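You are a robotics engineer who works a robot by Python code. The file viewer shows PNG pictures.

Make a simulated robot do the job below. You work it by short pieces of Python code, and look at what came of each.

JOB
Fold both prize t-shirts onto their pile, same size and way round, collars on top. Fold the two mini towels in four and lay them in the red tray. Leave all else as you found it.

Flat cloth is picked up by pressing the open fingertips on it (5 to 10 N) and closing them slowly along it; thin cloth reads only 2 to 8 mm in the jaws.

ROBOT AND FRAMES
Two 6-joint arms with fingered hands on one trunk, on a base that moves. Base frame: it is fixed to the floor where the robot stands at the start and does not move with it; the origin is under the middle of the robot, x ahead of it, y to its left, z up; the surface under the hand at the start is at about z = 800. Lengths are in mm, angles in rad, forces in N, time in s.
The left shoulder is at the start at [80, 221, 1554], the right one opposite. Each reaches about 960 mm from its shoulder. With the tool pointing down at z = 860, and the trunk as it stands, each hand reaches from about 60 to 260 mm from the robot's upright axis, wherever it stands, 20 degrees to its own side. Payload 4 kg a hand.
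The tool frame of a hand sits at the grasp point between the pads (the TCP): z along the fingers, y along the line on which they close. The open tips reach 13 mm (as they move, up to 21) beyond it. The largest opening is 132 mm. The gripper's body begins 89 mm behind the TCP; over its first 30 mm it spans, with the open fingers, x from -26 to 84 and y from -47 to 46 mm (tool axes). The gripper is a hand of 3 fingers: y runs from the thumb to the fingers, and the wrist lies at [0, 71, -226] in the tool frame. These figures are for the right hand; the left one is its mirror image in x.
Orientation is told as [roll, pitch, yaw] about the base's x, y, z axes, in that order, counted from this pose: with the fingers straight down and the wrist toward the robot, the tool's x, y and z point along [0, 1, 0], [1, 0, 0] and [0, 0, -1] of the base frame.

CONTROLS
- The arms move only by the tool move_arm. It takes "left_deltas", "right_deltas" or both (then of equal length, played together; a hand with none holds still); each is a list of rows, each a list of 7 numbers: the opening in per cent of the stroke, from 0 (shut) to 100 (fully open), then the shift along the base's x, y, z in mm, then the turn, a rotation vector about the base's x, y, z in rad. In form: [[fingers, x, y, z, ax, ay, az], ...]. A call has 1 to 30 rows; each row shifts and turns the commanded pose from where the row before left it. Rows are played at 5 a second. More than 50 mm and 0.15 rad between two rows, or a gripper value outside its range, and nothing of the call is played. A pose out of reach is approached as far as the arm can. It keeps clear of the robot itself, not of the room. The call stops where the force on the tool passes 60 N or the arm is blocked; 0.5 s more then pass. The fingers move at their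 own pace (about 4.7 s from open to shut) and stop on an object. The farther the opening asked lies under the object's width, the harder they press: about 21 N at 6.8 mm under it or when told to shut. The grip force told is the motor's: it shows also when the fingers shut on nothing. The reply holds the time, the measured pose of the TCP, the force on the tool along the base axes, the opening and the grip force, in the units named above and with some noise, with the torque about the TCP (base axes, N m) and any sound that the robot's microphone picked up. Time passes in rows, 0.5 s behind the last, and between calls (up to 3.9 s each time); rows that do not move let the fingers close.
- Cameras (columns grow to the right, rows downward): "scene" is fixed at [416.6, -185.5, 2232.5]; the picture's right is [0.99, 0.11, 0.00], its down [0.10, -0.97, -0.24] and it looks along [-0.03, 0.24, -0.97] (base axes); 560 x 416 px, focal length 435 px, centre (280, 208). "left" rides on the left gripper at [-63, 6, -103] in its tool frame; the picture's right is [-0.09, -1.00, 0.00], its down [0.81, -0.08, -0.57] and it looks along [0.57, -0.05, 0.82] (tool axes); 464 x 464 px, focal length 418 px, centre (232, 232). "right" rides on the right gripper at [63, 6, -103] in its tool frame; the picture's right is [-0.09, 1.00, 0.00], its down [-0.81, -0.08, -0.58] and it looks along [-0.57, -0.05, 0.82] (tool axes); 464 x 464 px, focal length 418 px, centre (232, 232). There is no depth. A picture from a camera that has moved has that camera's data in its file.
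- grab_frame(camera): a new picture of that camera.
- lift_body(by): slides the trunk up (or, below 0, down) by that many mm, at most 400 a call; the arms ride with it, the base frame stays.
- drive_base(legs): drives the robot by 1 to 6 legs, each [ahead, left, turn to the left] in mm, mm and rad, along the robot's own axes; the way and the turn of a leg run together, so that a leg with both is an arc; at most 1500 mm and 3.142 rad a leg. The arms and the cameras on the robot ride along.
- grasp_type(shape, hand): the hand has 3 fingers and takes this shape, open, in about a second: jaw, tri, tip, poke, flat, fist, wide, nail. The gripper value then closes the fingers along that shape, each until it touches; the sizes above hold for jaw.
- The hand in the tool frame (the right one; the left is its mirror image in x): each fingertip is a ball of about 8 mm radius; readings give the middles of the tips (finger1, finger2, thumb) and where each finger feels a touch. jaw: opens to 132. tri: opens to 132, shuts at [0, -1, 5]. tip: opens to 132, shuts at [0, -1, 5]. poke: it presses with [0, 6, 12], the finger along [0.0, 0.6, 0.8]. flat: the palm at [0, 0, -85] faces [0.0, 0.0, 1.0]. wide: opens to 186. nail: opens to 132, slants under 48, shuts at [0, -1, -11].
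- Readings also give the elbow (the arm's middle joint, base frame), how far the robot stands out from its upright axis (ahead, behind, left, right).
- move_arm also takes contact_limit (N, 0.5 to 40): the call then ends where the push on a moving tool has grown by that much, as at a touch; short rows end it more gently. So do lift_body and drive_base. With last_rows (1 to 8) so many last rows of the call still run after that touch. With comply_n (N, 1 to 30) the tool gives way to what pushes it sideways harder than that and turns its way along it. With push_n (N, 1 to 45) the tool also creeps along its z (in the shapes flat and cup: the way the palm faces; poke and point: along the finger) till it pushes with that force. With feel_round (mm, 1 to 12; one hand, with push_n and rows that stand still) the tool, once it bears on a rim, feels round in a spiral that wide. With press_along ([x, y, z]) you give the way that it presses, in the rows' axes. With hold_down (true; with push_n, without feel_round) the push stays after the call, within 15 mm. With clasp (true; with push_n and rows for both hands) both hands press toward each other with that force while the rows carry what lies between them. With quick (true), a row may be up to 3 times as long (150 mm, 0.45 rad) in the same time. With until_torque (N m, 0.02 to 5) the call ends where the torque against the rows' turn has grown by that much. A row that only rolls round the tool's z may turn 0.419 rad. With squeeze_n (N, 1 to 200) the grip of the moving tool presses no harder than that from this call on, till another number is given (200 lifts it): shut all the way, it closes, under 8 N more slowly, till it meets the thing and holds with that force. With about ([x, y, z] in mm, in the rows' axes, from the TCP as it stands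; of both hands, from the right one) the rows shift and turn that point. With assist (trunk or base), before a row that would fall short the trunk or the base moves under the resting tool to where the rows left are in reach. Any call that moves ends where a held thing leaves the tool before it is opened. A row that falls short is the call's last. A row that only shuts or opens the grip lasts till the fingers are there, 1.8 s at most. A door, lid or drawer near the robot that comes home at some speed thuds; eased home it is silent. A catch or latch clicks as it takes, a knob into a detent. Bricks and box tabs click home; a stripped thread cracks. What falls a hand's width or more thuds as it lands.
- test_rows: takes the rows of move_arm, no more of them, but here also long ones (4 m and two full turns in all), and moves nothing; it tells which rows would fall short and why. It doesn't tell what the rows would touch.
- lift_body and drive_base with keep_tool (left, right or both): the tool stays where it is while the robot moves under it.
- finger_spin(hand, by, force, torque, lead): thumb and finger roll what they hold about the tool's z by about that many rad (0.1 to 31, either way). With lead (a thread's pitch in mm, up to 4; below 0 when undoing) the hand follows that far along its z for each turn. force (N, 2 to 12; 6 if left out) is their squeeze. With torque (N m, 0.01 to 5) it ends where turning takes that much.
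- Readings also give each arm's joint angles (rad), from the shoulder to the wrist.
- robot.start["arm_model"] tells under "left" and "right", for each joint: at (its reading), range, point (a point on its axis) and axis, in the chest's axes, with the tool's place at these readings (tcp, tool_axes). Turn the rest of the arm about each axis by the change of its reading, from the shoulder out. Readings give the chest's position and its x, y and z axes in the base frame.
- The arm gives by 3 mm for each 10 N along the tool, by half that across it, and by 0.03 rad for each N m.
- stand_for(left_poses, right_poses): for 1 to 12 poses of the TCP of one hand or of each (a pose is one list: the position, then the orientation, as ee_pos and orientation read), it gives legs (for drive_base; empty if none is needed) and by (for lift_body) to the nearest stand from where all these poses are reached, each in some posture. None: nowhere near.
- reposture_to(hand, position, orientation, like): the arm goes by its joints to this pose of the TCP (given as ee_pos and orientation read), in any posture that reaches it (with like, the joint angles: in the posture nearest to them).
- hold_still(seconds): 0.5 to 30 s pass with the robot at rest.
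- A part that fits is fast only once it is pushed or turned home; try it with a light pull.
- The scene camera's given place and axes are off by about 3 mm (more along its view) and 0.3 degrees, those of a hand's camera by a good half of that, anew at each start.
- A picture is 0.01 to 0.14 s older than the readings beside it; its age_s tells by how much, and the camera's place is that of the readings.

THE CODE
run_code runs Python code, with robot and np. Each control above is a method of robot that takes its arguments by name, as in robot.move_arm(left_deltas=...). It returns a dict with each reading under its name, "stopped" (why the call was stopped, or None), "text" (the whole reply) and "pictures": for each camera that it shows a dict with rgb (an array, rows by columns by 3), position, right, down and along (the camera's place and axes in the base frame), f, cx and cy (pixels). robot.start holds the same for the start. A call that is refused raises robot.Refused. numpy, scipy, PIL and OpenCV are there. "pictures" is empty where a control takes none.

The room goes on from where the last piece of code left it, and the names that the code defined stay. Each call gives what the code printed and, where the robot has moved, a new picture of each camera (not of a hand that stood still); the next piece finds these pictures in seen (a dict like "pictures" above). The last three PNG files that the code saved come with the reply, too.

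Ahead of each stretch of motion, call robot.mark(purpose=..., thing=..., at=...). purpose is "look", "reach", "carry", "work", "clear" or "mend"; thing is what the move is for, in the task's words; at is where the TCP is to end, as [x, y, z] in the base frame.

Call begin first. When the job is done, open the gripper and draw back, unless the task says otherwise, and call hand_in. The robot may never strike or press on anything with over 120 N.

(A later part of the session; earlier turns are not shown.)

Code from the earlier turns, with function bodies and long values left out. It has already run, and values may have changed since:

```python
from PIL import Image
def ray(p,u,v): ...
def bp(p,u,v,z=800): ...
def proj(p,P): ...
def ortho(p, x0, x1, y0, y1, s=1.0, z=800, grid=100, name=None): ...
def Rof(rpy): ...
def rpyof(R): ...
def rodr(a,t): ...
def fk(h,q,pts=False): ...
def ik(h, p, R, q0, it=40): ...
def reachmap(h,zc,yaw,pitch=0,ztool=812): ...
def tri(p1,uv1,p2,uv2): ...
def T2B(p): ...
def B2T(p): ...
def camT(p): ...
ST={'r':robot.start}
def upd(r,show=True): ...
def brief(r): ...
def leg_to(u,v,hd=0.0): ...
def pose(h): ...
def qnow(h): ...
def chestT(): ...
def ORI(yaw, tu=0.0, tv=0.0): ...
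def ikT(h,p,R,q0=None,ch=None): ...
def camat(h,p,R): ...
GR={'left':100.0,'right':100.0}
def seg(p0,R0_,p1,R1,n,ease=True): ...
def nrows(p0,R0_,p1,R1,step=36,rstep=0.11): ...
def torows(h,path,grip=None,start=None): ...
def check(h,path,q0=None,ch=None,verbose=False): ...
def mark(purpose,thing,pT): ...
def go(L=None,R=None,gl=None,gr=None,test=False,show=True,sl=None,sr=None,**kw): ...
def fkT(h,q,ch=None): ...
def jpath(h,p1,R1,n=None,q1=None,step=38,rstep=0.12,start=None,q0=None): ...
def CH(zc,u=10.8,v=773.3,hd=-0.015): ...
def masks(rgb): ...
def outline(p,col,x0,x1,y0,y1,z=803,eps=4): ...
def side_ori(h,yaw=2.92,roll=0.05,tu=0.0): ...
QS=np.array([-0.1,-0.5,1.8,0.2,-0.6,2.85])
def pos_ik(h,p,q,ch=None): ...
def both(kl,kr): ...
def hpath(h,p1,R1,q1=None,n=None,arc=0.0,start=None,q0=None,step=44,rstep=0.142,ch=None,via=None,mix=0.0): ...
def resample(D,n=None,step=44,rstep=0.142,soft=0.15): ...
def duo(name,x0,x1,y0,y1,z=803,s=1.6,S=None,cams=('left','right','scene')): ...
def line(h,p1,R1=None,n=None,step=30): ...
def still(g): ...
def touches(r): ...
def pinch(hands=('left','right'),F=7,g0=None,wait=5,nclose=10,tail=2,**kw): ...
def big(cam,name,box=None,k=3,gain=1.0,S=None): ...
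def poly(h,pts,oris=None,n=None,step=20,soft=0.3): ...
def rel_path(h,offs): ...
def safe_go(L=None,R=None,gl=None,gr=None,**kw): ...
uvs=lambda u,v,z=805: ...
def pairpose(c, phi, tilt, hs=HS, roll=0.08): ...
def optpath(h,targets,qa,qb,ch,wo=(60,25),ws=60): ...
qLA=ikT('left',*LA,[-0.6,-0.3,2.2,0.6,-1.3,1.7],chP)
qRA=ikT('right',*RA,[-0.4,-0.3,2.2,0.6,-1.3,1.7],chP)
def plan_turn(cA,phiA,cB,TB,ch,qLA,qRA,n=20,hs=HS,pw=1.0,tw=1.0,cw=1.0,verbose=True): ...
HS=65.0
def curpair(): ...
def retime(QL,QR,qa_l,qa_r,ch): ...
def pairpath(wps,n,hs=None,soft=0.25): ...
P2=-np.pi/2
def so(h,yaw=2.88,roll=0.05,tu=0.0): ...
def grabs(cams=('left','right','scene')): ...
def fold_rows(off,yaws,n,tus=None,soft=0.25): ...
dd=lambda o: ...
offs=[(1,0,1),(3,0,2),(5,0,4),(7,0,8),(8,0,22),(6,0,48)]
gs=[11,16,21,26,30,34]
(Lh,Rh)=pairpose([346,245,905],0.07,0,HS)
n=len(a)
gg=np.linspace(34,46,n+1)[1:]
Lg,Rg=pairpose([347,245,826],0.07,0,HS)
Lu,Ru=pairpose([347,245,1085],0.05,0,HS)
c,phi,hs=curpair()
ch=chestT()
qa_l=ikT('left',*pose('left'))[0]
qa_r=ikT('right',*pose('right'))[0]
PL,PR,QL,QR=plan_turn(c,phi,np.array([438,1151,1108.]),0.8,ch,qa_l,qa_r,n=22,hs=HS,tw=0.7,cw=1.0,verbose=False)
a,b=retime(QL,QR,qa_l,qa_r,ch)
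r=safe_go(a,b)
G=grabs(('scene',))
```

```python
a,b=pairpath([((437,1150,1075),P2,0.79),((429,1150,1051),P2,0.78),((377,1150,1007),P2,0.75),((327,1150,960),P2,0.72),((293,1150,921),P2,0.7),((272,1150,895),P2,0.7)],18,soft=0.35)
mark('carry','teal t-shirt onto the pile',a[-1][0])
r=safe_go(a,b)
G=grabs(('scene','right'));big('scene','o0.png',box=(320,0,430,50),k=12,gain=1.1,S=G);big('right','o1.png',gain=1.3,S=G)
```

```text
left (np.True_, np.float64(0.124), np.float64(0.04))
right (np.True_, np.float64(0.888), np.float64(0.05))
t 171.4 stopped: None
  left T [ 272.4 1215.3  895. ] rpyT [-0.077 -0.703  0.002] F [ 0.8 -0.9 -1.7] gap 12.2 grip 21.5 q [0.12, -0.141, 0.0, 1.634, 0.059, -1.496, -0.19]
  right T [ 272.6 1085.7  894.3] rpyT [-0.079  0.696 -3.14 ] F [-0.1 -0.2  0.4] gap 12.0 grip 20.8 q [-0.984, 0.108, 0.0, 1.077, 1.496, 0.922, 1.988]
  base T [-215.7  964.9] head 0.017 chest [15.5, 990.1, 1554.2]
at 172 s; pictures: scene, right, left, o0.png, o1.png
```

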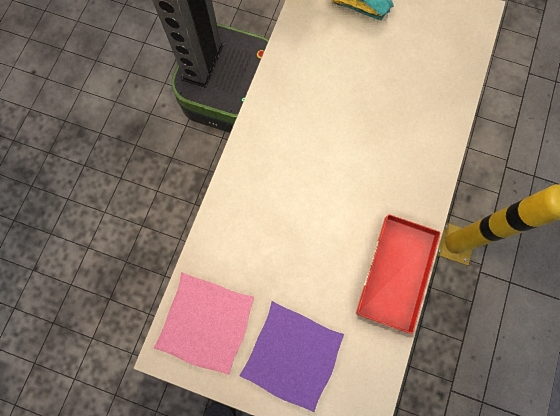

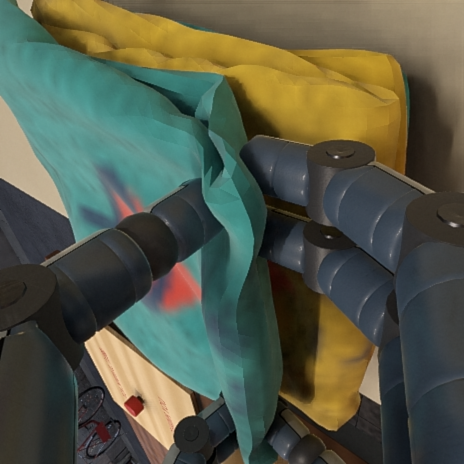

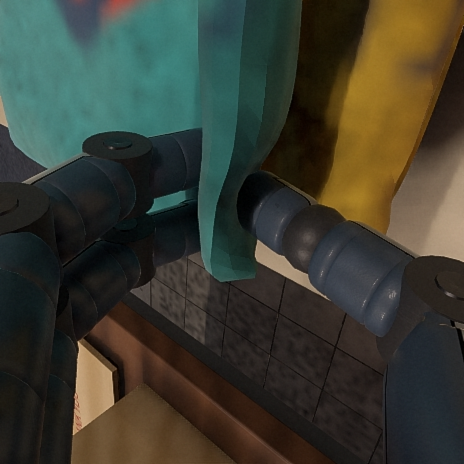

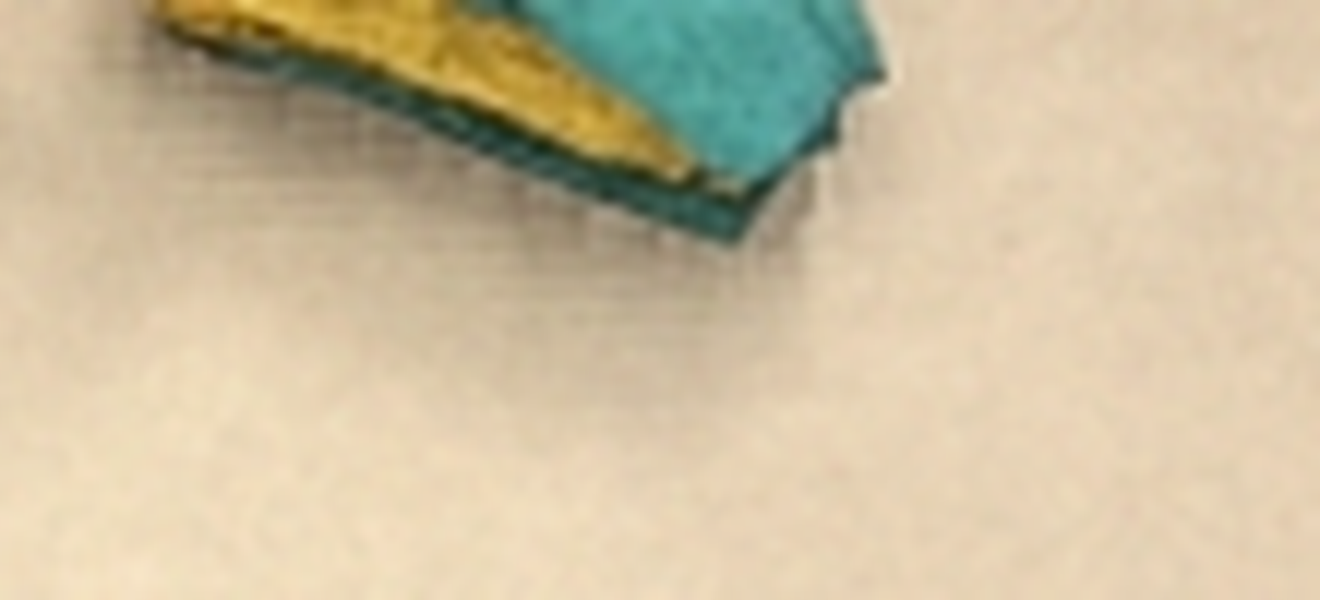

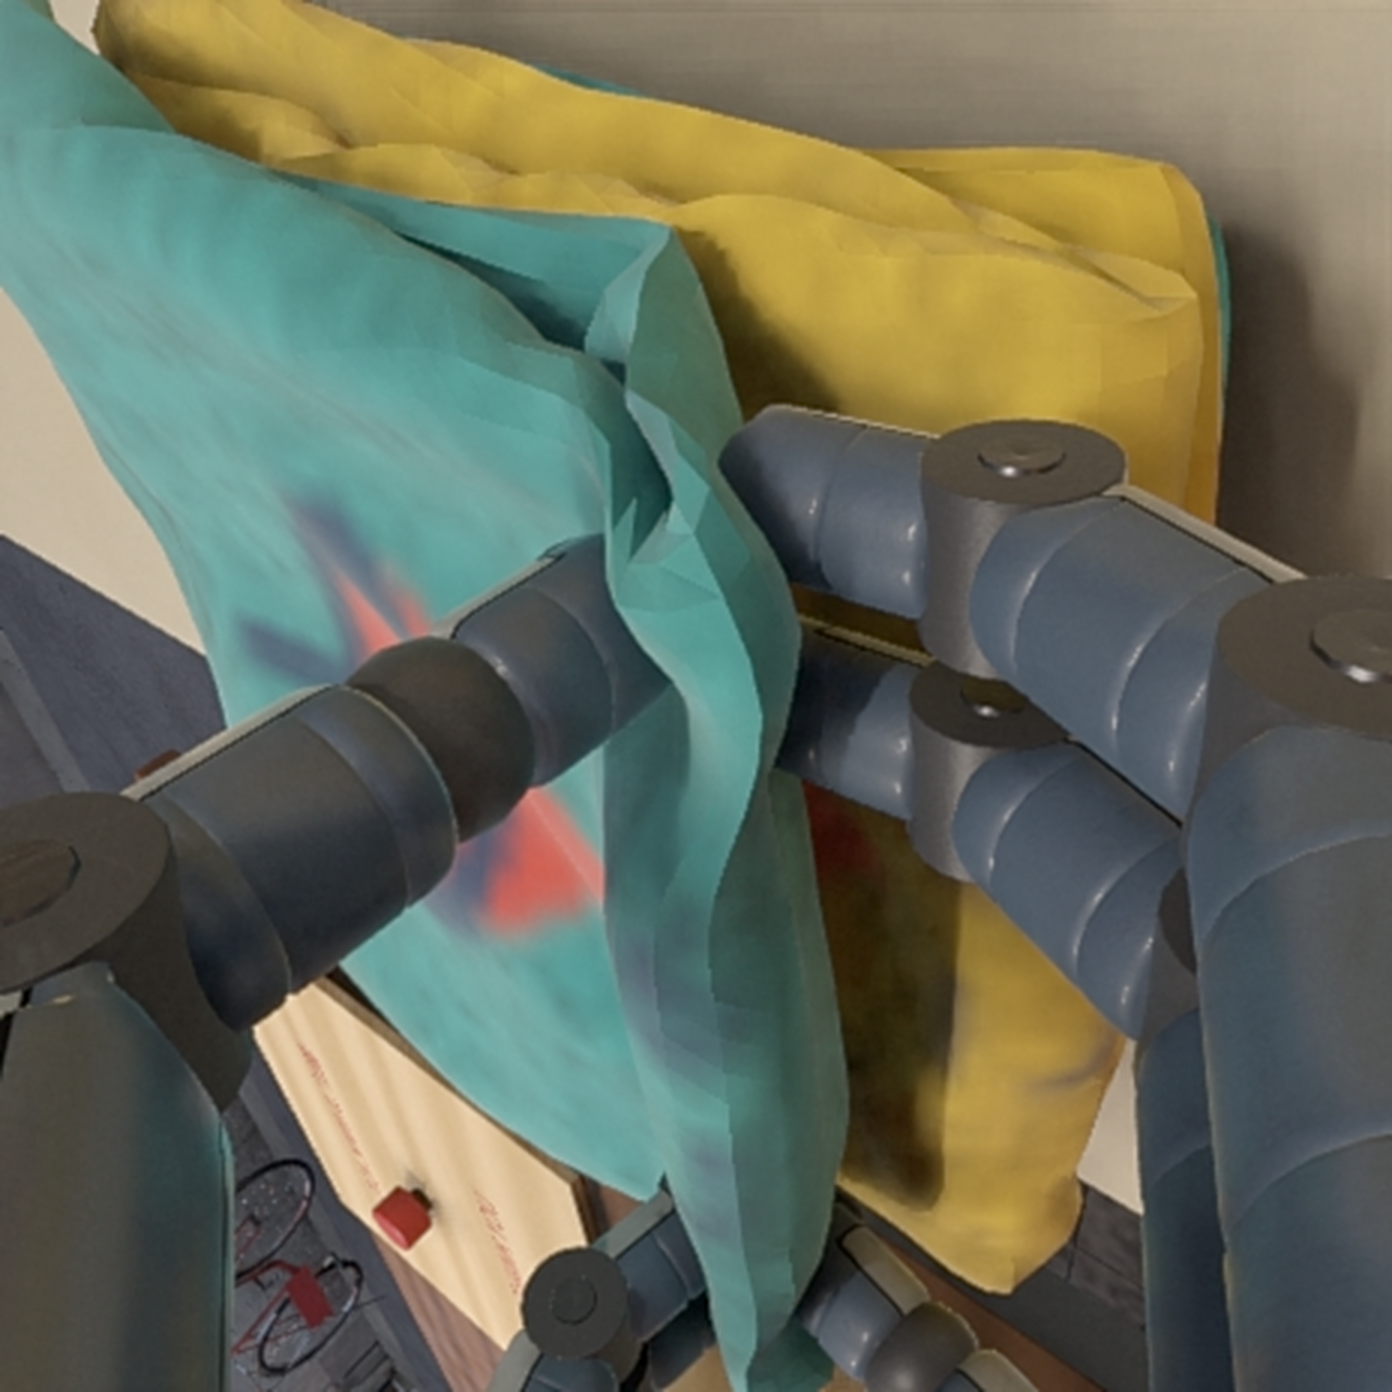

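```python
brief(ST['r']);print(GR)
G=grabs();cl=camT(G['left']);cr=camT(G['right']);cs=camT(G['scene'])
print('yellow near-left corner',tri(cl,(385,236),cr,(335,431)))
print('yellow near edge',[bp(cr,*uv,866).round() for uv in ((397,98),(372,350))],[bp(cl,*uv,866).round() for uv in ((463,20),(410,165))])
print('old pile near edge',[bp(cr,*uv,826).round() for uv in ((390,55),(406,150))])
print('teal crest end',tri(cl,(230,279),cr,(252,463)))
print('teal neck point R',[bp(cs,320+885/12,75/12,z).round() for z in (860,875,890)],'shoulder corner',[bp(cs,320+750/12,185/12,z).round() for z in (860,875,890)])
print('old teal neck point',bp(cs,320+838/12,143/12,812).round(),'corner',bp(cs,320+735/12,245/12,805).round())
```

```text
t 171.4 stopped: None
  left T [ 272.4 1215.3  895. ] rpyT [-0.077 -0.703  0.002] F [ 0.8 -0.9 -1.7] gap 12.2 grip 21.5 q [0.12, -0.141, 0.0, 1.634, 0.059, -1.496, -0.19]
  right T [ 272.6 1085.7  894.3] rpyT [-0.079  0.696 -3.14 ] F [-0.1 -0.2  0.4] gap 12.0 grip 20.8 q [-0.984, 0.108, 0.0, 1.077, 1.496, 0.922, 1.988]
  base T [-215.7  964.9] head 0.017 chest [15.5, 990.1, 1554.2]
{'left': 0.0, 'right': 0.0}
yellow near-left corner (array([ 234.64900377, 1215.44205147,  874.93426037]), array([ 240.16928104, 1215.00998243,  876.08710993]))
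yellow near edge [array([ 241., 1059.,  866.]), array([ 234., 1157.,  866.])] [array([ 235., 1162.,  866.]), array([ 236., 1198.,  866.])]
old pile near edge [array([ 259., 1063.,  826.]), array([ 248., 1095.,  826.])]
teal crest end (array([ 263.53391601, 1230.84112153,  904.46819296]), array([ 266.76064545, 1230.47415184,  906.48092241]))
teal neck point R [array([ 474., 1093.,  860.]), array([ 474., 1081.,  875.]), array([ 474., 1068.,  890.])] shoulder corner [array([ 446., 1042.,  860.]), array([ 446., 1030.,  875.]), array([ 446., 1018.,  890.])]
old teal neck point [ 468. 1106.  812.] corner [ 448. 1065.  805.]
at 176 s; pictures: none, as the robot has not moved
```

```python
offs=[(-4,0,0),(-7,0,2),(-9,0,4),(-12,0,6),(-17,0,8),(-31,0,14),(-48,0,29),(-61,0,55),(-71,0,85),(-77,0,107)]
gs=[15,21,27,32,34,34,34,34,34,34]
mark('clear','teal t-shirt on the pile',pose('left')[0]+offs[-1])
r=safe_go(rel_path('left',offs),rel_path('right',offs),gs,gs)
G=grabs()
duo('o0.png',180,540,1000,1320,z=895,s=2.4,cams=('left','right'),S=G)
big('scene','o2.png',box=(320,0,430,50),k=12,gain=1.1,S=G)
```

```text
left (np.True_, np.float64(0.23), np.float64(0.11))
right (np.True_, np.float64(0.705), np.float64(0.13))
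t 179.1 stopped: None
  left T [ 195.2 1215.  1002.1] rpyT [-0.077 -0.703  0.   ] F [ 0.4 -0.9 -2.1] gap 44.0 grip 0.0 q [0.161, -0.356, 0.0, 2.126, 0.059, -1.777, -0.216]
  right T [ 195.1 1085.5 1002.1] rpyT [-0.08   0.696 -3.141] F [-0.3 -0.2  0. ] gap 44.2 grip 0.0 q [-1.171, -0.089, 0.0, 1.63, 1.751, 1.127, 1.583]
  base T [-215.7  964.9] head 0.017 chest [14.3, 990.0, 1554.2]
at 179 s; pictures: scene, right, left, o0.png, o2.png
```

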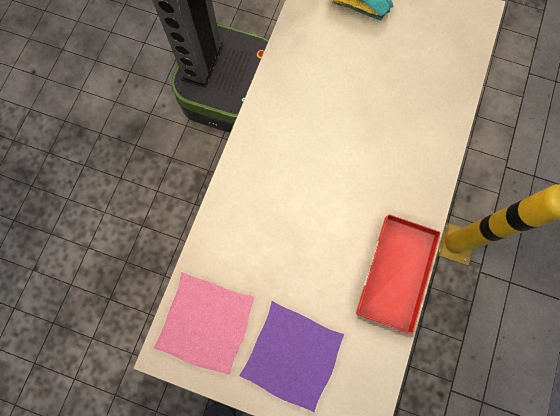

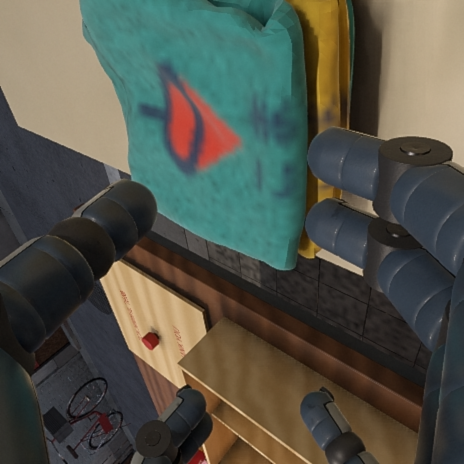

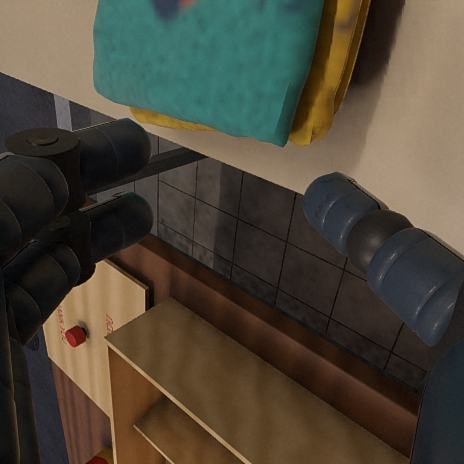

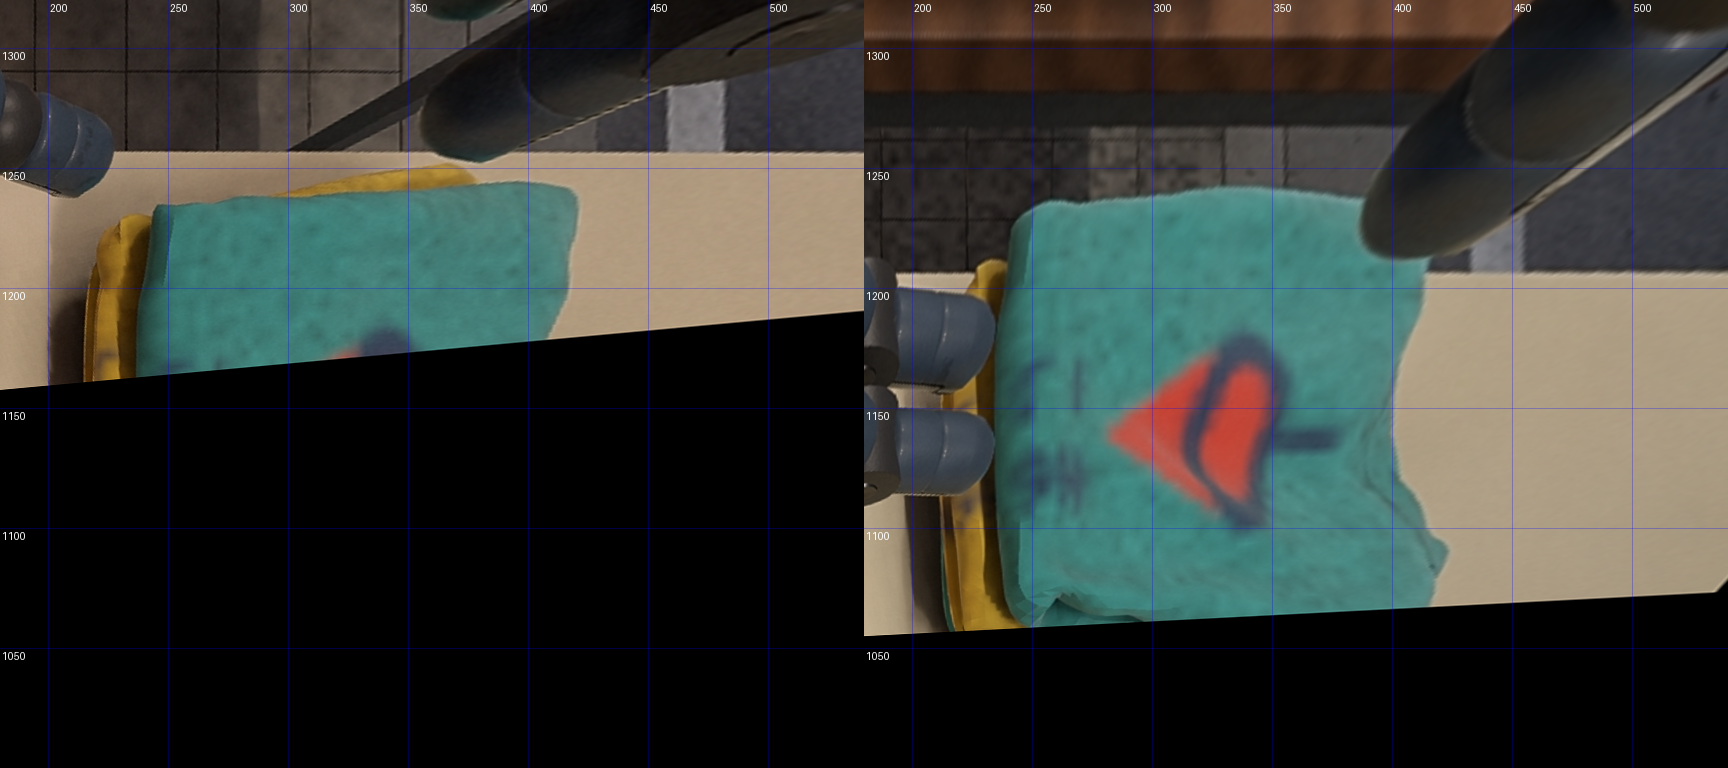

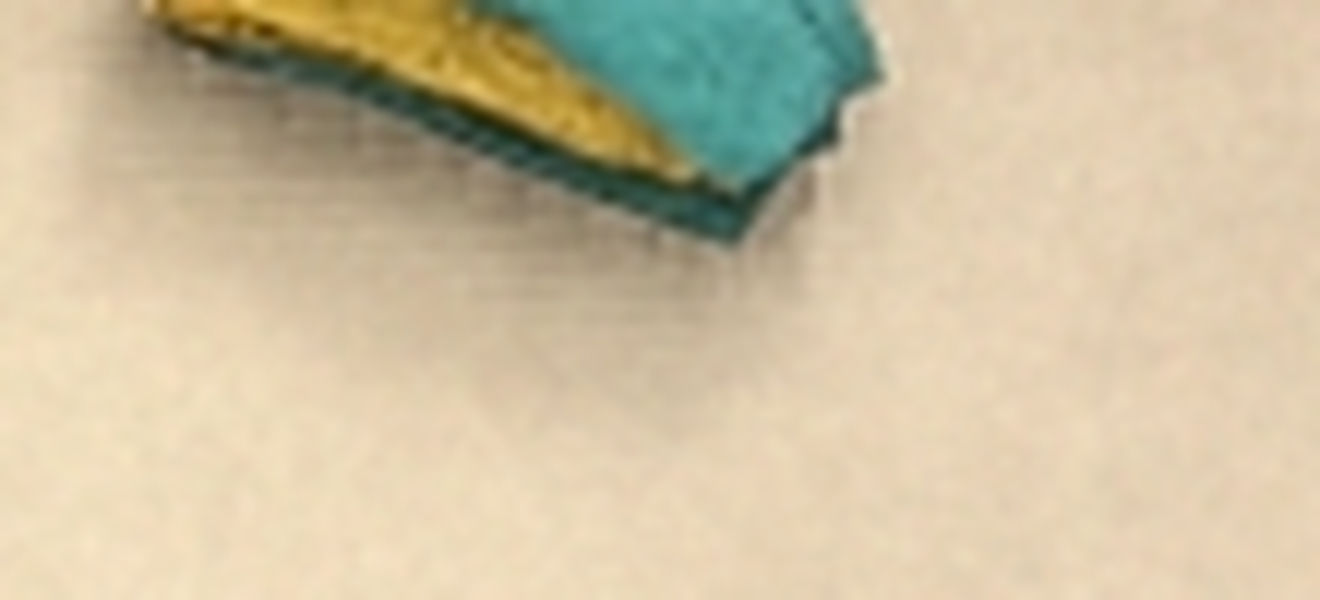

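```python
S10=G;cl=camT(G['left']);cr=camT(G['right']);cs=camT(G['scene'])
print('neck R',tri(cs,(320+882/12,75/12),cr,(82,22)))
print('near-left corner',tri(cl,(281,146),cr,(290,270)))
print('ring left',tri(cl,(165,20),cr,(187,174)))
print('yellow near-left',tri(cl,(308,145),cr,(310,258)))
big('right','o1.png',box=(40,0,400,290),k=4,gain=1.3,S=G)
big('left','o0.png',box=(60,0,420,200),k=4,gain=1.5,S=G)
```

```text
neck R (array([ 473.434333  , 1092.07130624,  861.266398  ]), array([ 473.7886943 , 1093.25293569,  862.28622535]))
near-left corner (array([ 249.50668354, 1235.79441842,  891.07795438]), array([ 248.94991914, 1235.83431221,  890.757401  ]))
ring left (array([ 343.17197183, 1183.0781587 ,  893.50923147]), array([ 341.72136948, 1183.23355792,  891.93997959]))
yellow near-left (array([ 244.16288459, 1238.09324799,  869.58824307]), array([ 244.75153653, 1238.05006758,  869.87842584]))
at 179 s; pictures: o1.png, o0.png
```

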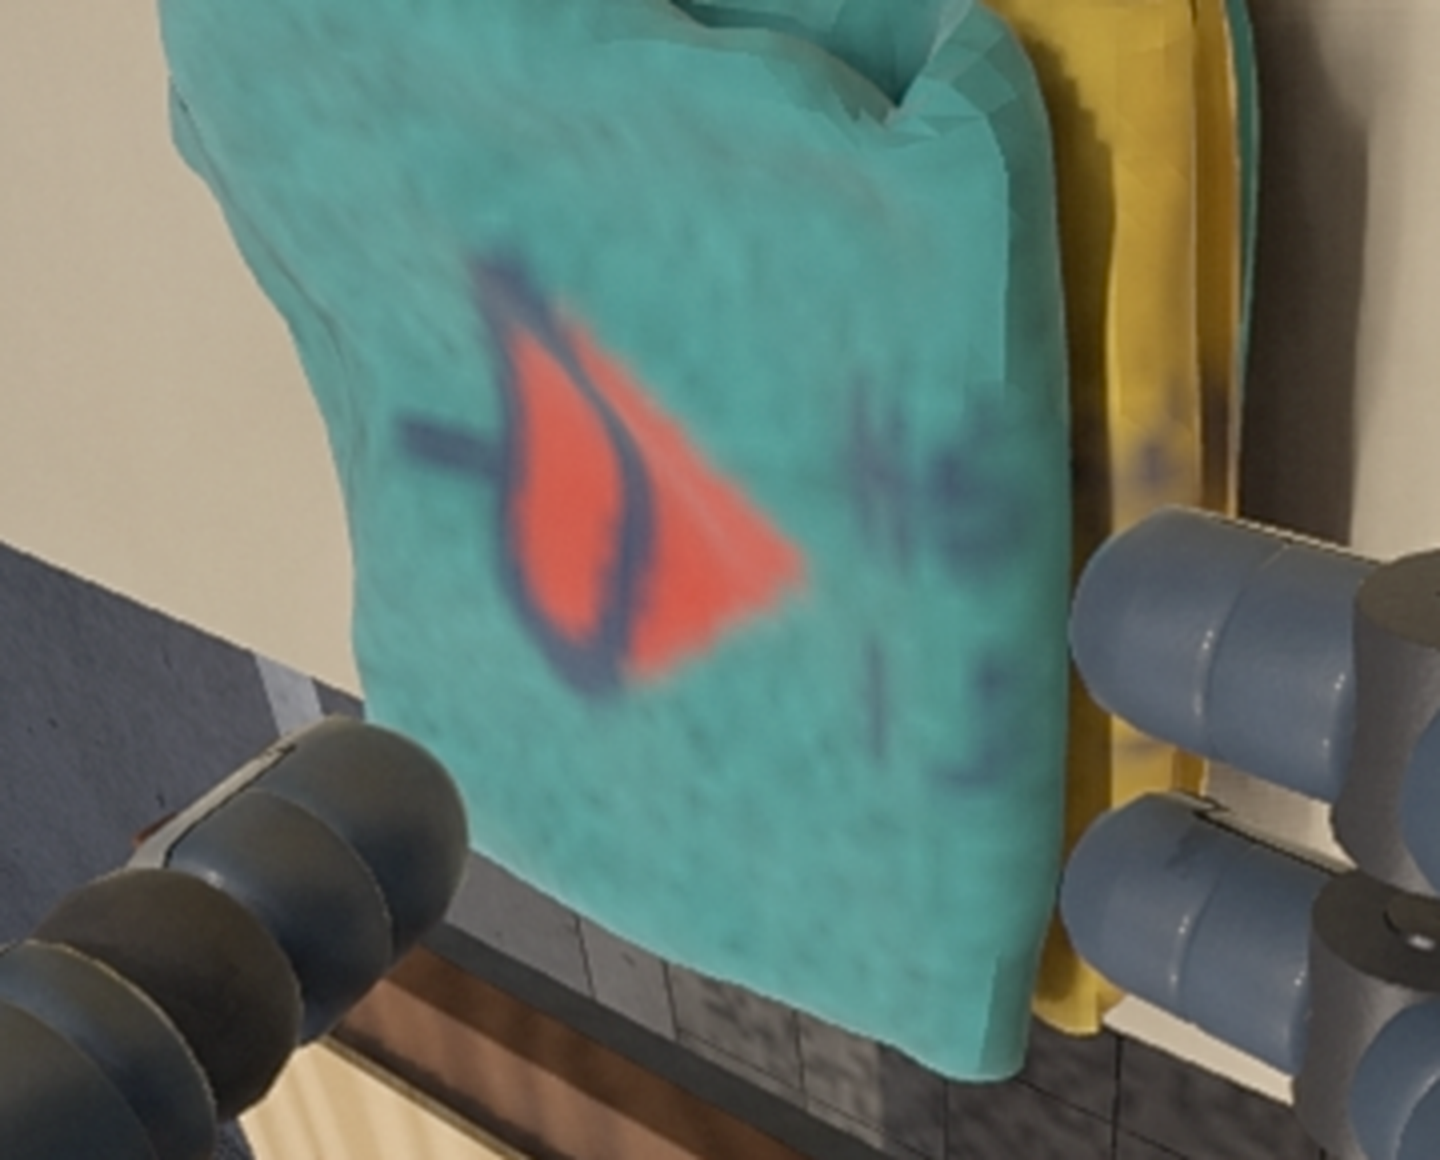

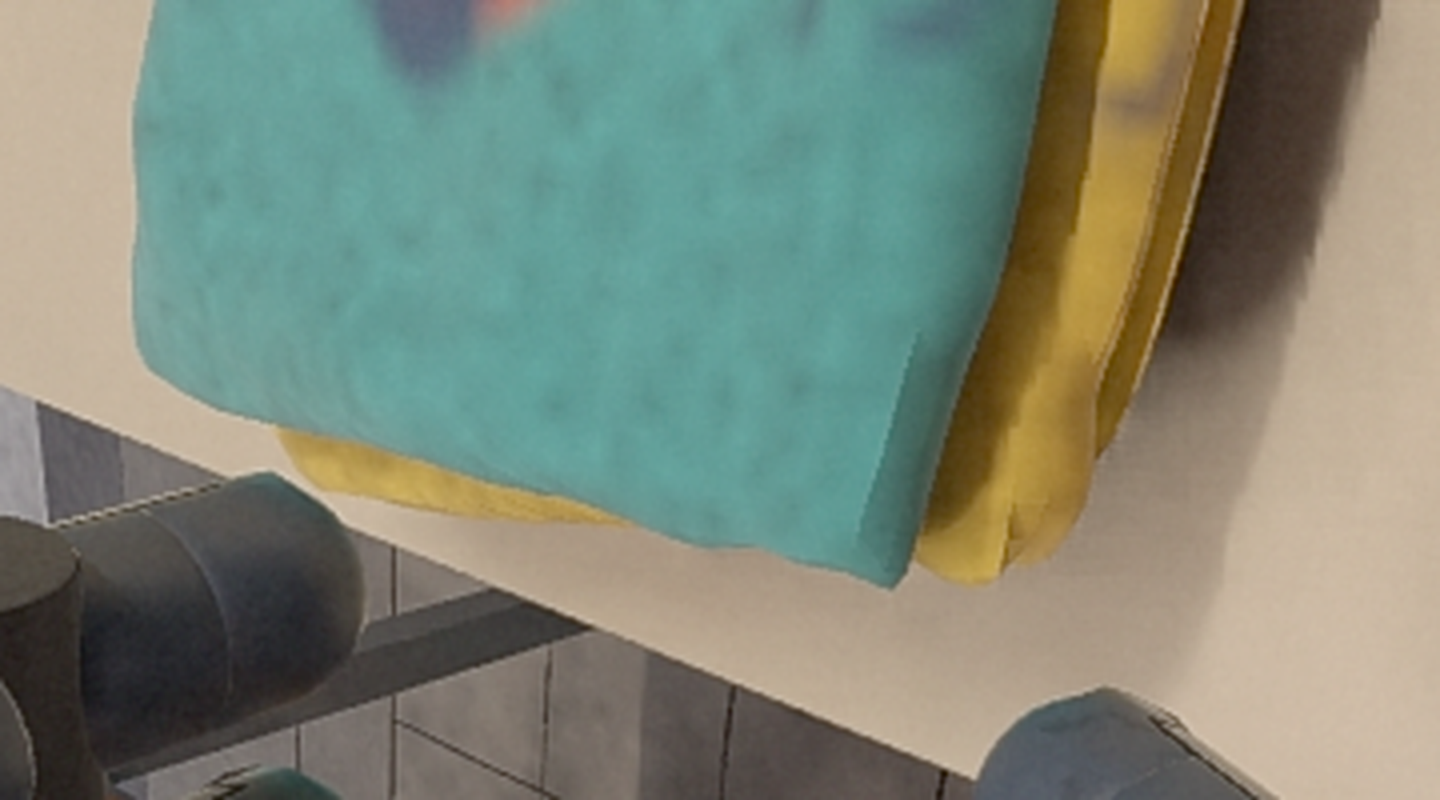

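```python
sN=camT(S10['scene'])
ortho(sN,60,900,-400,400,1.6,z=803,name='o0.png',grid=50)
# column and base from the scene picture (base now at -215.7, 964.9)
for uv,z in (((222,52),240),((207,82),240),((186,76),240),((172,85),240),((232,113),240),((262,54),240)):
    print(uv,(bp(sN,*uv,z)[:2]-[-215.7,964.9]).round())
for u0 in (0,40):
  for zc in (1490,1450,1410):
    for yaw,tu in ((0,0),(0.2,0.0),(0.2,0.1),(0.3,0.1)):
        ch=CH(zc,u0,35,0.0);s=''
        for p in ((536,-90,813),(230,-91,813)):
            q,ok,mg=ikT('left',p,ORI(yaw,tu),[-0.6,0.4,0.9,0.4,-1.9,0.7],ch); s+=' %s %.2f %s|'%(q.round(2).tolist(),mg,'' if ok else 'X')
        print(u0,zc,yaw,tu,s)
    s=''
    for p in ((522,-287,813),(237,-288,813)):
        q,ok,mg=ikT('right',p,ORI(-np.pi),QS,ch); s+=' %s %.2f %s|'%(q.round(2).tolist(),mg,'' if ok else 'X')
    print('   R',s)
```

```text
(222, 52) [-61.  98.]
(207, 82) [-70. -88.]
(186, 76) [-184.  -92.]
(172, 85) [-231. -163.]
(232, 113) [ 111. -206.]
(262, 54) [138. 156.]
0 1490 0 0  [-0.58, 0.9, 0.1, 0.33, -1.61, 0.48] 0.07 X| [-1.0, 0.11, 1.33, 0.59, -1.82, 1.03] 0.19 |
0 1490 0.2 0.0  [-0.56, 0.89, 0.1, 0.43, -1.54, 0.62] 0.07 X| [-0.98, 0.07, 1.37, 0.65, -1.72, 1.19] 0.29 |
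0 1490 0.2 0.1  [-0.58, 0.88, 0.1, 0.41, -1.44, 0.62] 0.07 X| [-1.03, 0.03, 1.43, 0.57, -1.66, 1.22] 0.35 |
0 1490 0.3 0.1  [-0.57, 0.88, 0.1, 0.46, -1.4, 0.68] 0.07 X| [-1.03, 0.01, 1.45, 0.59, -1.6, 1.3] 0.41 |
   R  [0.26, 0.04, 1.41, 0.24, -0.78, 2.77] 0.24 | [0.86, -0.62, 1.93, 0.65, -0.93, 1.98] 0.53 |
0 1450 0 0  [-0.58, 0.94, 0.1, 0.35, -1.65, 0.49] 0.07 X| [-1.0, 0.09, 1.47, 0.62, -1.92, 1.11] 0.09 |
0 1450 0.2 0.0  [-0.56, 0.94, 0.1, 0.45, -1.58, 0.64] 0.07 X| [-0.98, 0.05, 1.51, 0.66, -1.81, 1.27] 0.20 |
0 1450 0.2 0.1  [-0.58, 0.9, 0.15, 0.42, -1.51, 0.65] 0.12 X| [-1.03, 0.02, 1.57, 0.58, -1.76, 1.29] 0.25 |
0 1450 0.3 0.1  [-0.57, 0.87, 0.21, 0.47, -1.49, 0.73] 0.17 X| [-1.03, -0.0, 1.59, 0.6, -1.7, 1.36] 0.31 |
   R  [0.26, 0.02, 1.55, 0.21, -0.9, 2.8] 0.20 | [0.86, -0.65, 2.07, 0.61, -1.01, 2.06] 0.50 |
0 1410 0 0  [-0.58, 0.95, 0.19, 0.36, -1.74, 0.52] 0.16 X| [-1.0, 0.08, 1.6, 0.64, -2.01, 1.18] -0.00 |
0 1410 0.2 0.0  [-0.56, 0.98, 0.1, 0.46, -1.63, 0.66] 0.07 X| [-0.98, 0.04, 1.64, 0.68, -1.9, 1.34] 0.10 |
0 1410 0.2 0.1  [-0.58, 0.73, 0.62, 0.43, -1.77, 0.77] 0.24 | [-1.03, 0.01, 1.69, 0.6, -1.86, 1.35] 0.15 |
0 1410 0.3 0.1  [-0.57, 0.7, 0.67, 0.48, -1.75, 0.86] 0.26 | [-1.03, -0.01, 1.71, 0.61, -1.8, 1.43] 0.21 |
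   R  [0.26, 0.01, 1.67, 0.2, -1.02, 2.83] 0.17 | [0.86, -0.68, 2.19, 0.58, -1.09, 2.12] 0.37 |
40 1490 0 0  [-0.62, 0.87, 0.1, 0.37, -1.58, 0.5] 0.07 X| [-1.09, 0.05, 1.4, 0.62, -1.78, 1.11] 0.23 |
40 1490 0.2 0.0  [-0.6, 0.87, 0.1, 0.47, -1.51, 0.63] 0.07 X| [-1.07, 0.01, 1.44, 0.67, -1.67, 1.27] 0.34 |
40 1490 0.2 0.1  [-0.62, 0.71, 0.41, 0.44, -1.54, 0.71] 0.38 X| [-1.13, -0.02, 1.49, 0.59, -1.61, 1.3] 0.39 |
40 1490 0.3 0.1  [-0.61, 0.76, 0.29, 0.49, -1.45, 0.74] 0.26 | [-1.12, -0.04, 1.51, 0.6, -1.55, 1.38] 0.45 |
   R  [0.29, -0.07, 1.53, 0.26, -0.8, 2.73] 0.27 | [1.13, -0.67, 1.95, 0.72, -1.07, 1.72] 0.48 |
40 1450 0 0  [-0.62, 0.9, 0.14, 0.38, -1.64, 0.52] 0.11 X| [-1.09, 0.03, 1.54, 0.64, -1.87, 1.19] 0.13 |
40 1450 0.2 0.0  [-0.6, 0.79, 0.35, 0.48, -1.66, 0.71] 0.31 | [-1.07, -0.01, 1.58, 0.68, -1.76, 1.34] 0.24 |
40 1450 0.2 0.1  [-0.62, 0.62, 0.69, 0.45, -1.72, 0.79] 0.28 | [-1.13, -0.03, 1.63, 0.59, -1.71, 1.37] 0.30 |
40 1450 0.3 0.1  [-0.61, 0.59, 0.74, 0.49, -1.7, 0.87] 0.31 | [-1.12, -0.05, 1.65, 0.6, -1.65, 1.44] 0.36 |
   R  [0.29, -0.09, 1.66, 0.24, -0.92, 2.77] 0.23 | [1.13, -0.71, 2.09, 0.69, -1.14, 1.79] 0.44 |
40 1410 0 0  [-0.62, 0.71, 0.63, 0.41, -1.92, 0.64] 0.09 | [-1.09, 0.02, 1.66, 0.67, -1.97, 1.26] 0.04 |
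40 1410 0.2 0.0  [-0.6, 0.66, 0.73, 0.51, -1.88, 0.83] 0.13 | [-1.07, -0.01, 1.7, 0.7, -1.85, 1.42] 0.15 |
40 1410 0.2 0.1  [-0.62, 0.57, 0.9, 0.46, -1.87, 0.86] 0.14 | [-1.13, -0.04, 1.75, 0.61, -1.81, 1.44] 0.20 |
40 1410 0.3 0.1  [-0.61, 0.55, 0.94, 0.5, -1.83, 0.95] 0.17 | [-1.12, -0.06, 1.77, 0.61, -1.75, 1.51] 0.26 |
   R  [0.29, -0.09, 1.78, 0.22, -1.03, 2.8] 0.20 | [1.13, -0.74, 2.22, 0.66, -1.22, 1.86] 0.35 |
at 179 s; pictures: o0.png
```

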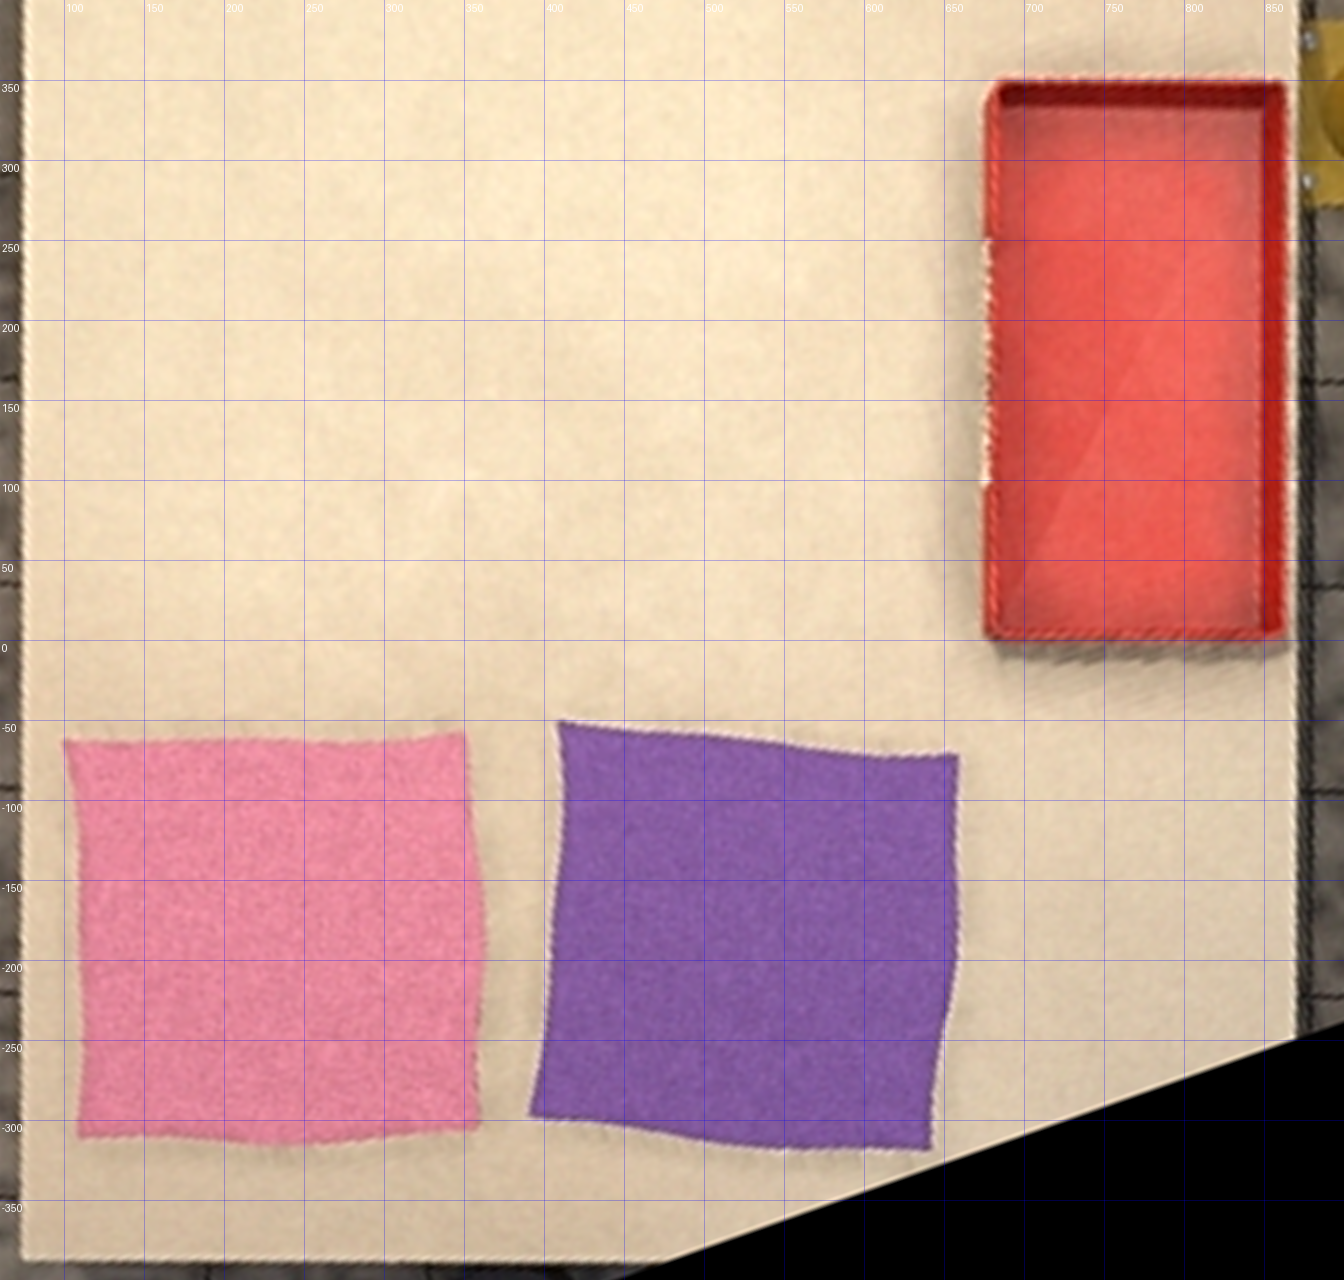

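```python
def sweep(h,poses,q,ch):
    s='';w=9
    for p,R in poses:
        q,ok,mg=ikT(h,p,R,q,ch); s+=' %.2f%s'%(mg,'' if ok else 'X')
    return s
for (u0,v0,hd) in ((40,55,-0.25),(60,55,-0.25),(60,60,-0.35)):
  for zc in (1430,1400,1370):
    ch=CH(zc,u0,v0,hd);print(u0,v0,hd,zc)
    print('  L purple',sweep('left',[((536,-90,895),ORI(0.25,0.35)),((536,-90,813),ORI(0.2,0.1)),((545,-90,945),ORI(0.2,0.55)),((437,-90,826),ORI(0.2,0.4))],[-0.4,0.5,1.0,0.4,-1.8,0.8],ch),
          ' pink',sweep('left',[((230,-91,870),ORI(0.2,0.2)),((230,-91,813),ORI(0.2,0.05)),((365,-91,945),ORI(0.2,0.55)),((272,-91,826),ORI(0.2,0.4))],[-0.9,0,1.7,0.6,-1.8,1.3],ch))
    print('  R purple',sweep('right',[((522,-287,895),ORI(-np.pi,0.1)),((522,-287,813),ORI(-np.pi)),((531,-287,945),ORI(-np.pi,0.4)),((423,-287,826),ORI(-np.pi,0.4))],QS,ch),
          ' pink',sweep('right',[((237,-288,870),ORI(-np.pi)),((237,-288,813),ORI(-np.pi)),((372,-288,945),ORI(-np.pi,0.3)),((279,-288,826),ORI(-np.pi,0.2))],[0.6,-0.6,2,0.6,-1,2],ch))
    h90=np.pi/2
    print('  L picks',sweep('left',[((318,-186,816),ORI(h90)),((318,-186,960),ORI(h90)),((482,-186,816),ORI(h90)),((482,-186,960),ORI(h90))],[-0.8,0,1.7,0.6,-1.2,2.2],ch),
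          ' tray',sweep('left',[((762,28,965),ORI(h90)),((762,28,925),ORI(h90)),((762,136,830),ORI(h90,0,-0.3)),((762,310,965),ORI(h90)),((762,202,830),ORI(h90,0,0.3))],[-0.1,0.6,1,0.6,-1.7,1.7],ch))
```

```text
40 55 -0.25 1430
  L purple  0.06 0.13 0.04 0.26  pink  0.22 0.30 0.05 0.37
  R purple  0.17 0.19 0.28 0.69  pink  0.28 0.45 0.25 0.47
  L picks  0.32 0.20 0.70 0.51  tray  0.45 0.54 0.34 0.15 0.62
40 55 -0.25 1400
  L purple  -0.01 0.05 -0.04 0.18  pink  0.14 0.23 -0.04 0.29
  R purple  0.15 0.17 0.24 0.59  pink  0.19 0.36 0.17 0.38
  L picks  0.29 0.18 0.65 0.47  tray  0.39 0.47 0.52 0.09 0.52
40 55 -0.25 1370
  L purple  -0.09 -0.03 -0.12 0.10  pink  0.06 0.16 -0.13 0.20
  R purple  0.13 0.15 0.20 0.50  pink  0.11 0.27 0.10 0.29
  L picks  0.27 0.16 0.61 0.44  tray  0.33 0.41 0.46 0.03 0.43
60 55 -0.25 1430
  L purple  0.06 0.12 0.03 0.27  pink  0.25 0.33 0.05 0.39
  R purple  0.19 0.21 0.30 0.66  pink  0.26 0.44 0.22 0.46
  L picks  0.27 0.16 0.66 0.47  tray  0.42 0.51 0.55 0.11 0.56
60 55 -0.25 1400
  L purple  -0.02 0.04 -0.05 0.18  pink  0.17 0.26 -0.04 0.31
  R purple  0.17 0.19 0.26 0.56  pink  0.18 0.34 0.14 0.36
  L picks  0.24 0.14 0.62 0.44  tray  0.36 0.44 0.48 0.05 0.47
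60 55 -0.25 1370
  L purple  -0.09 -0.04 -0.13 0.10  pink  0.09 0.19 -0.13 0.22
  R purple  0.14 0.17 0.22 0.47  pink  0.09 0.25 0.07 0.27
  L picks  0.22 0.12 0.57 0.41  tray  0.30 0.38 0.42 -0.00 0.38
60 60 -0.35 1430
  L purple  0.05 0.10 0.02 0.27  pink  0.27 0.36 0.06 0.41
  R purple  0.18 0.20 0.29 0.70  pink  0.29 0.46 0.26 0.48
  L picks  0.22 0.13 0.63 0.45  tray  0.38 0.46 0.50 0.07 0.51
60 60 -0.35 1400
  L purple  -0.03 0.02 -0.06 0.19  pink  0.19 0.29 -0.03 0.32
  R purple  0.16 0.18 0.24 0.60  pink  0.20 0.37 0.18 0.38
  L picks  0.20 0.11 0.59 0.42  tray  0.32 0.40 0.44 0.01 0.42
60 60 -0.35 1370
  L purple  -0.11 -0.06 -0.14 0.10  pink  0.11 0.22 -0.13 0.24
  R purple  0.14 0.16 0.21 0.51  pink  0.12 0.28 0.11 0.29
  L picks  0.18 0.09 0.55 0.39  tray  0.26 0.34 0.38 -0.04 0.34
at 179 s; pictures: none, as the robot has not moved
```

```python
chF=CH(1435,55,55,-0.25);ch=chestT()
qb_l=ikT('left',(536,-90,900),ORI(0.25,0.38),[-0.4,0.5,1.0,0.4,-1.8,0.8],chF);qb_r=ikT('right',(522,-287,900),ORI(-np.pi+0.03,0.15),QS,chF);print(qb_l,qb_r)
qa_l=ikT('left',*pose('left'))[0];qa_r=ikT('right',*pose('right'))[0]
eL=fkT('left',qb_l[0],ch);eR=fkT('right',qb_r[0],ch);print(eL[0],eR[0])
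n=14
QR=optpath('right',seg(*pose('right'),*eR,n),qa_r,qb_r[0],ch,wo=(10,10))
QL=optpath('left',seg(*pose('left'),*eL,n),qa_l,qb_l[0],ch,wo=(10,10))
a,b=retime(QL,QR,qa_l,qa_r,ch)
for h,P in (('left',a),('right',b)): print(max(np.linalg.norm(x[4:]) for x in torows(h,P)),max(np.linalg.norm(x[1:4]) for x in torows(h,P)))
print([round(float(np.linalg.norm(x[0]-y[0]))) for x,y in zip(a,b)])
mark('reach','purple mini towel',[536,-90,900])
r=safe_go(a,b)
```

```text
(array([-0.52125852,  0.22733875,  1.61461388,  0.35005864, -1.92937363,
        1.09865742]), np.True_, np.float64(0.07775637053382312)) (array([ 0.0617589 , -0.04875646,  1.88296874,  0.29183225, -1.03757275,
        2.75561307]), np.True_, np.float64(0.2463569348054473))
[ 283.64106593  953.21876552 1018.811219  ] [ 322.19004622  759.52771475 1018.88037322]
q5 at crossing 0.091 -0.091
0.06501777540472131 27.90724934121514
0.12791725734103246 35.31350588178994
[132, 136, 141, 146, 152, 159, 166, 171, 177, 182, 187, 191, 195, 197]
left (np.True_, np.float64(0.078), np.float64(0.11))
right (np.True_, np.float64(0.246), np.float64(0.18))
t 183.3 stopped: None
  left T [ 285.1  953.3 1018.7] rpyT [-0.098 -0.365  0.531] F [-0.3 -0.1 -0.8] gap 44.0 grip 0.1 q [-0.524, 0.22, 0.0, 1.632, 0.351, -1.937, 1.1]
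  right T [ 323.4  759.7 1018.9] rpyT [ 2.000e-03  1.520e-01 -2.845e+00] F [ 0.  -0.2  0.2] gap 44.2 grip 0.1 q [0.063, -0.061, 0.0, 1.901, 0.295, -1.037, 2.758]
  base T [-215.7  964.9] head 0.017 chest [15.5, 988.1, 1554.2]
at 183 s; pictures: scene, right, left
```

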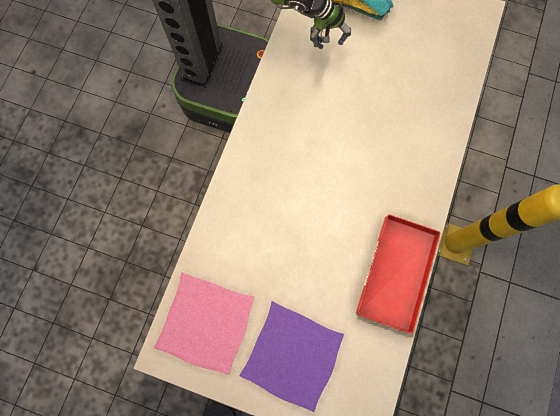

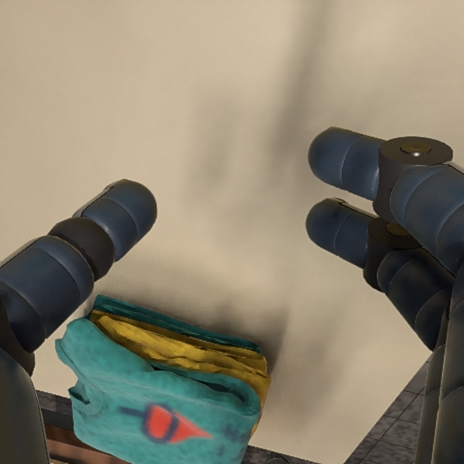

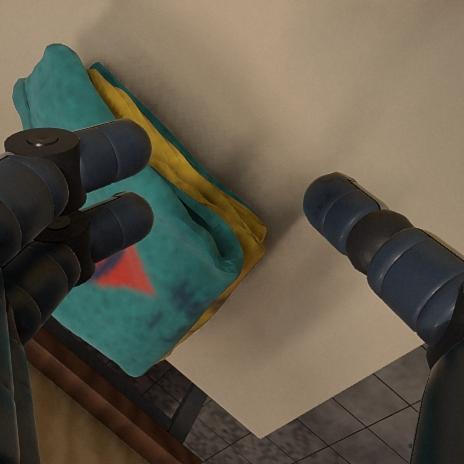

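```python
S11=dict(seen);cl=camT(S11['left']);cr=camT(S11['right'])
im=S11['right']['rgb'][270:464,30:300][::-1,::-1]
Image.fromarray(np.ascontiguousarray(im)).resize((270*5,194*5),Image.LANCZOS).save('o0.png')
im=S11['left']['rgb'][20:400,0:300][::-1,::-1]
Image.fromarray((255*(im/255.)**0.7).astype(np.uint8)).resize((300*3,380*3),Image.LANCZOS).save('o1.png')
print('teal shoulder R',tri(cl,(55,44),cr,(76,319)))
print('teal neck R',tri(cl,(15,84),cr,(56,343)))
print('teal near-right',tri(cl,(241,272),cr,(259,404)))
print('old corner',tri(cl,(98,63),cr,(97,295)))
print('yellow near right',tri(cl,(266,240),cr,(269,380)))
```

```text
teal shoulder R (array([ 454.17159044, 1038.48248322,  867.18752872]), array([ 448.93912338, 1037.30793544,  863.00349578]))
teal neck R (array([ 477.43887501, 1092.12796153,  861.46713871]), array([ 474.37621965, 1091.49422374,  858.69788909]))
teal near-right (array([ 252.21519995, 1074.54707492,  878.90591422]), array([ 252.5412577 , 1074.60881668,  878.91010942]))
old corner (array([ 451.28345214, 1058.45873967,  810.07263336]), array([ 450.20225607, 1058.25354989,  809.38123138]))
yellow near right (array([ 254.52336787, 1045.25608761,  870.17030533]), array([ 250.76257971, 1044.46226637,  870.12185712]))
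at 183 s; pictures: o0.png, o1.png
```

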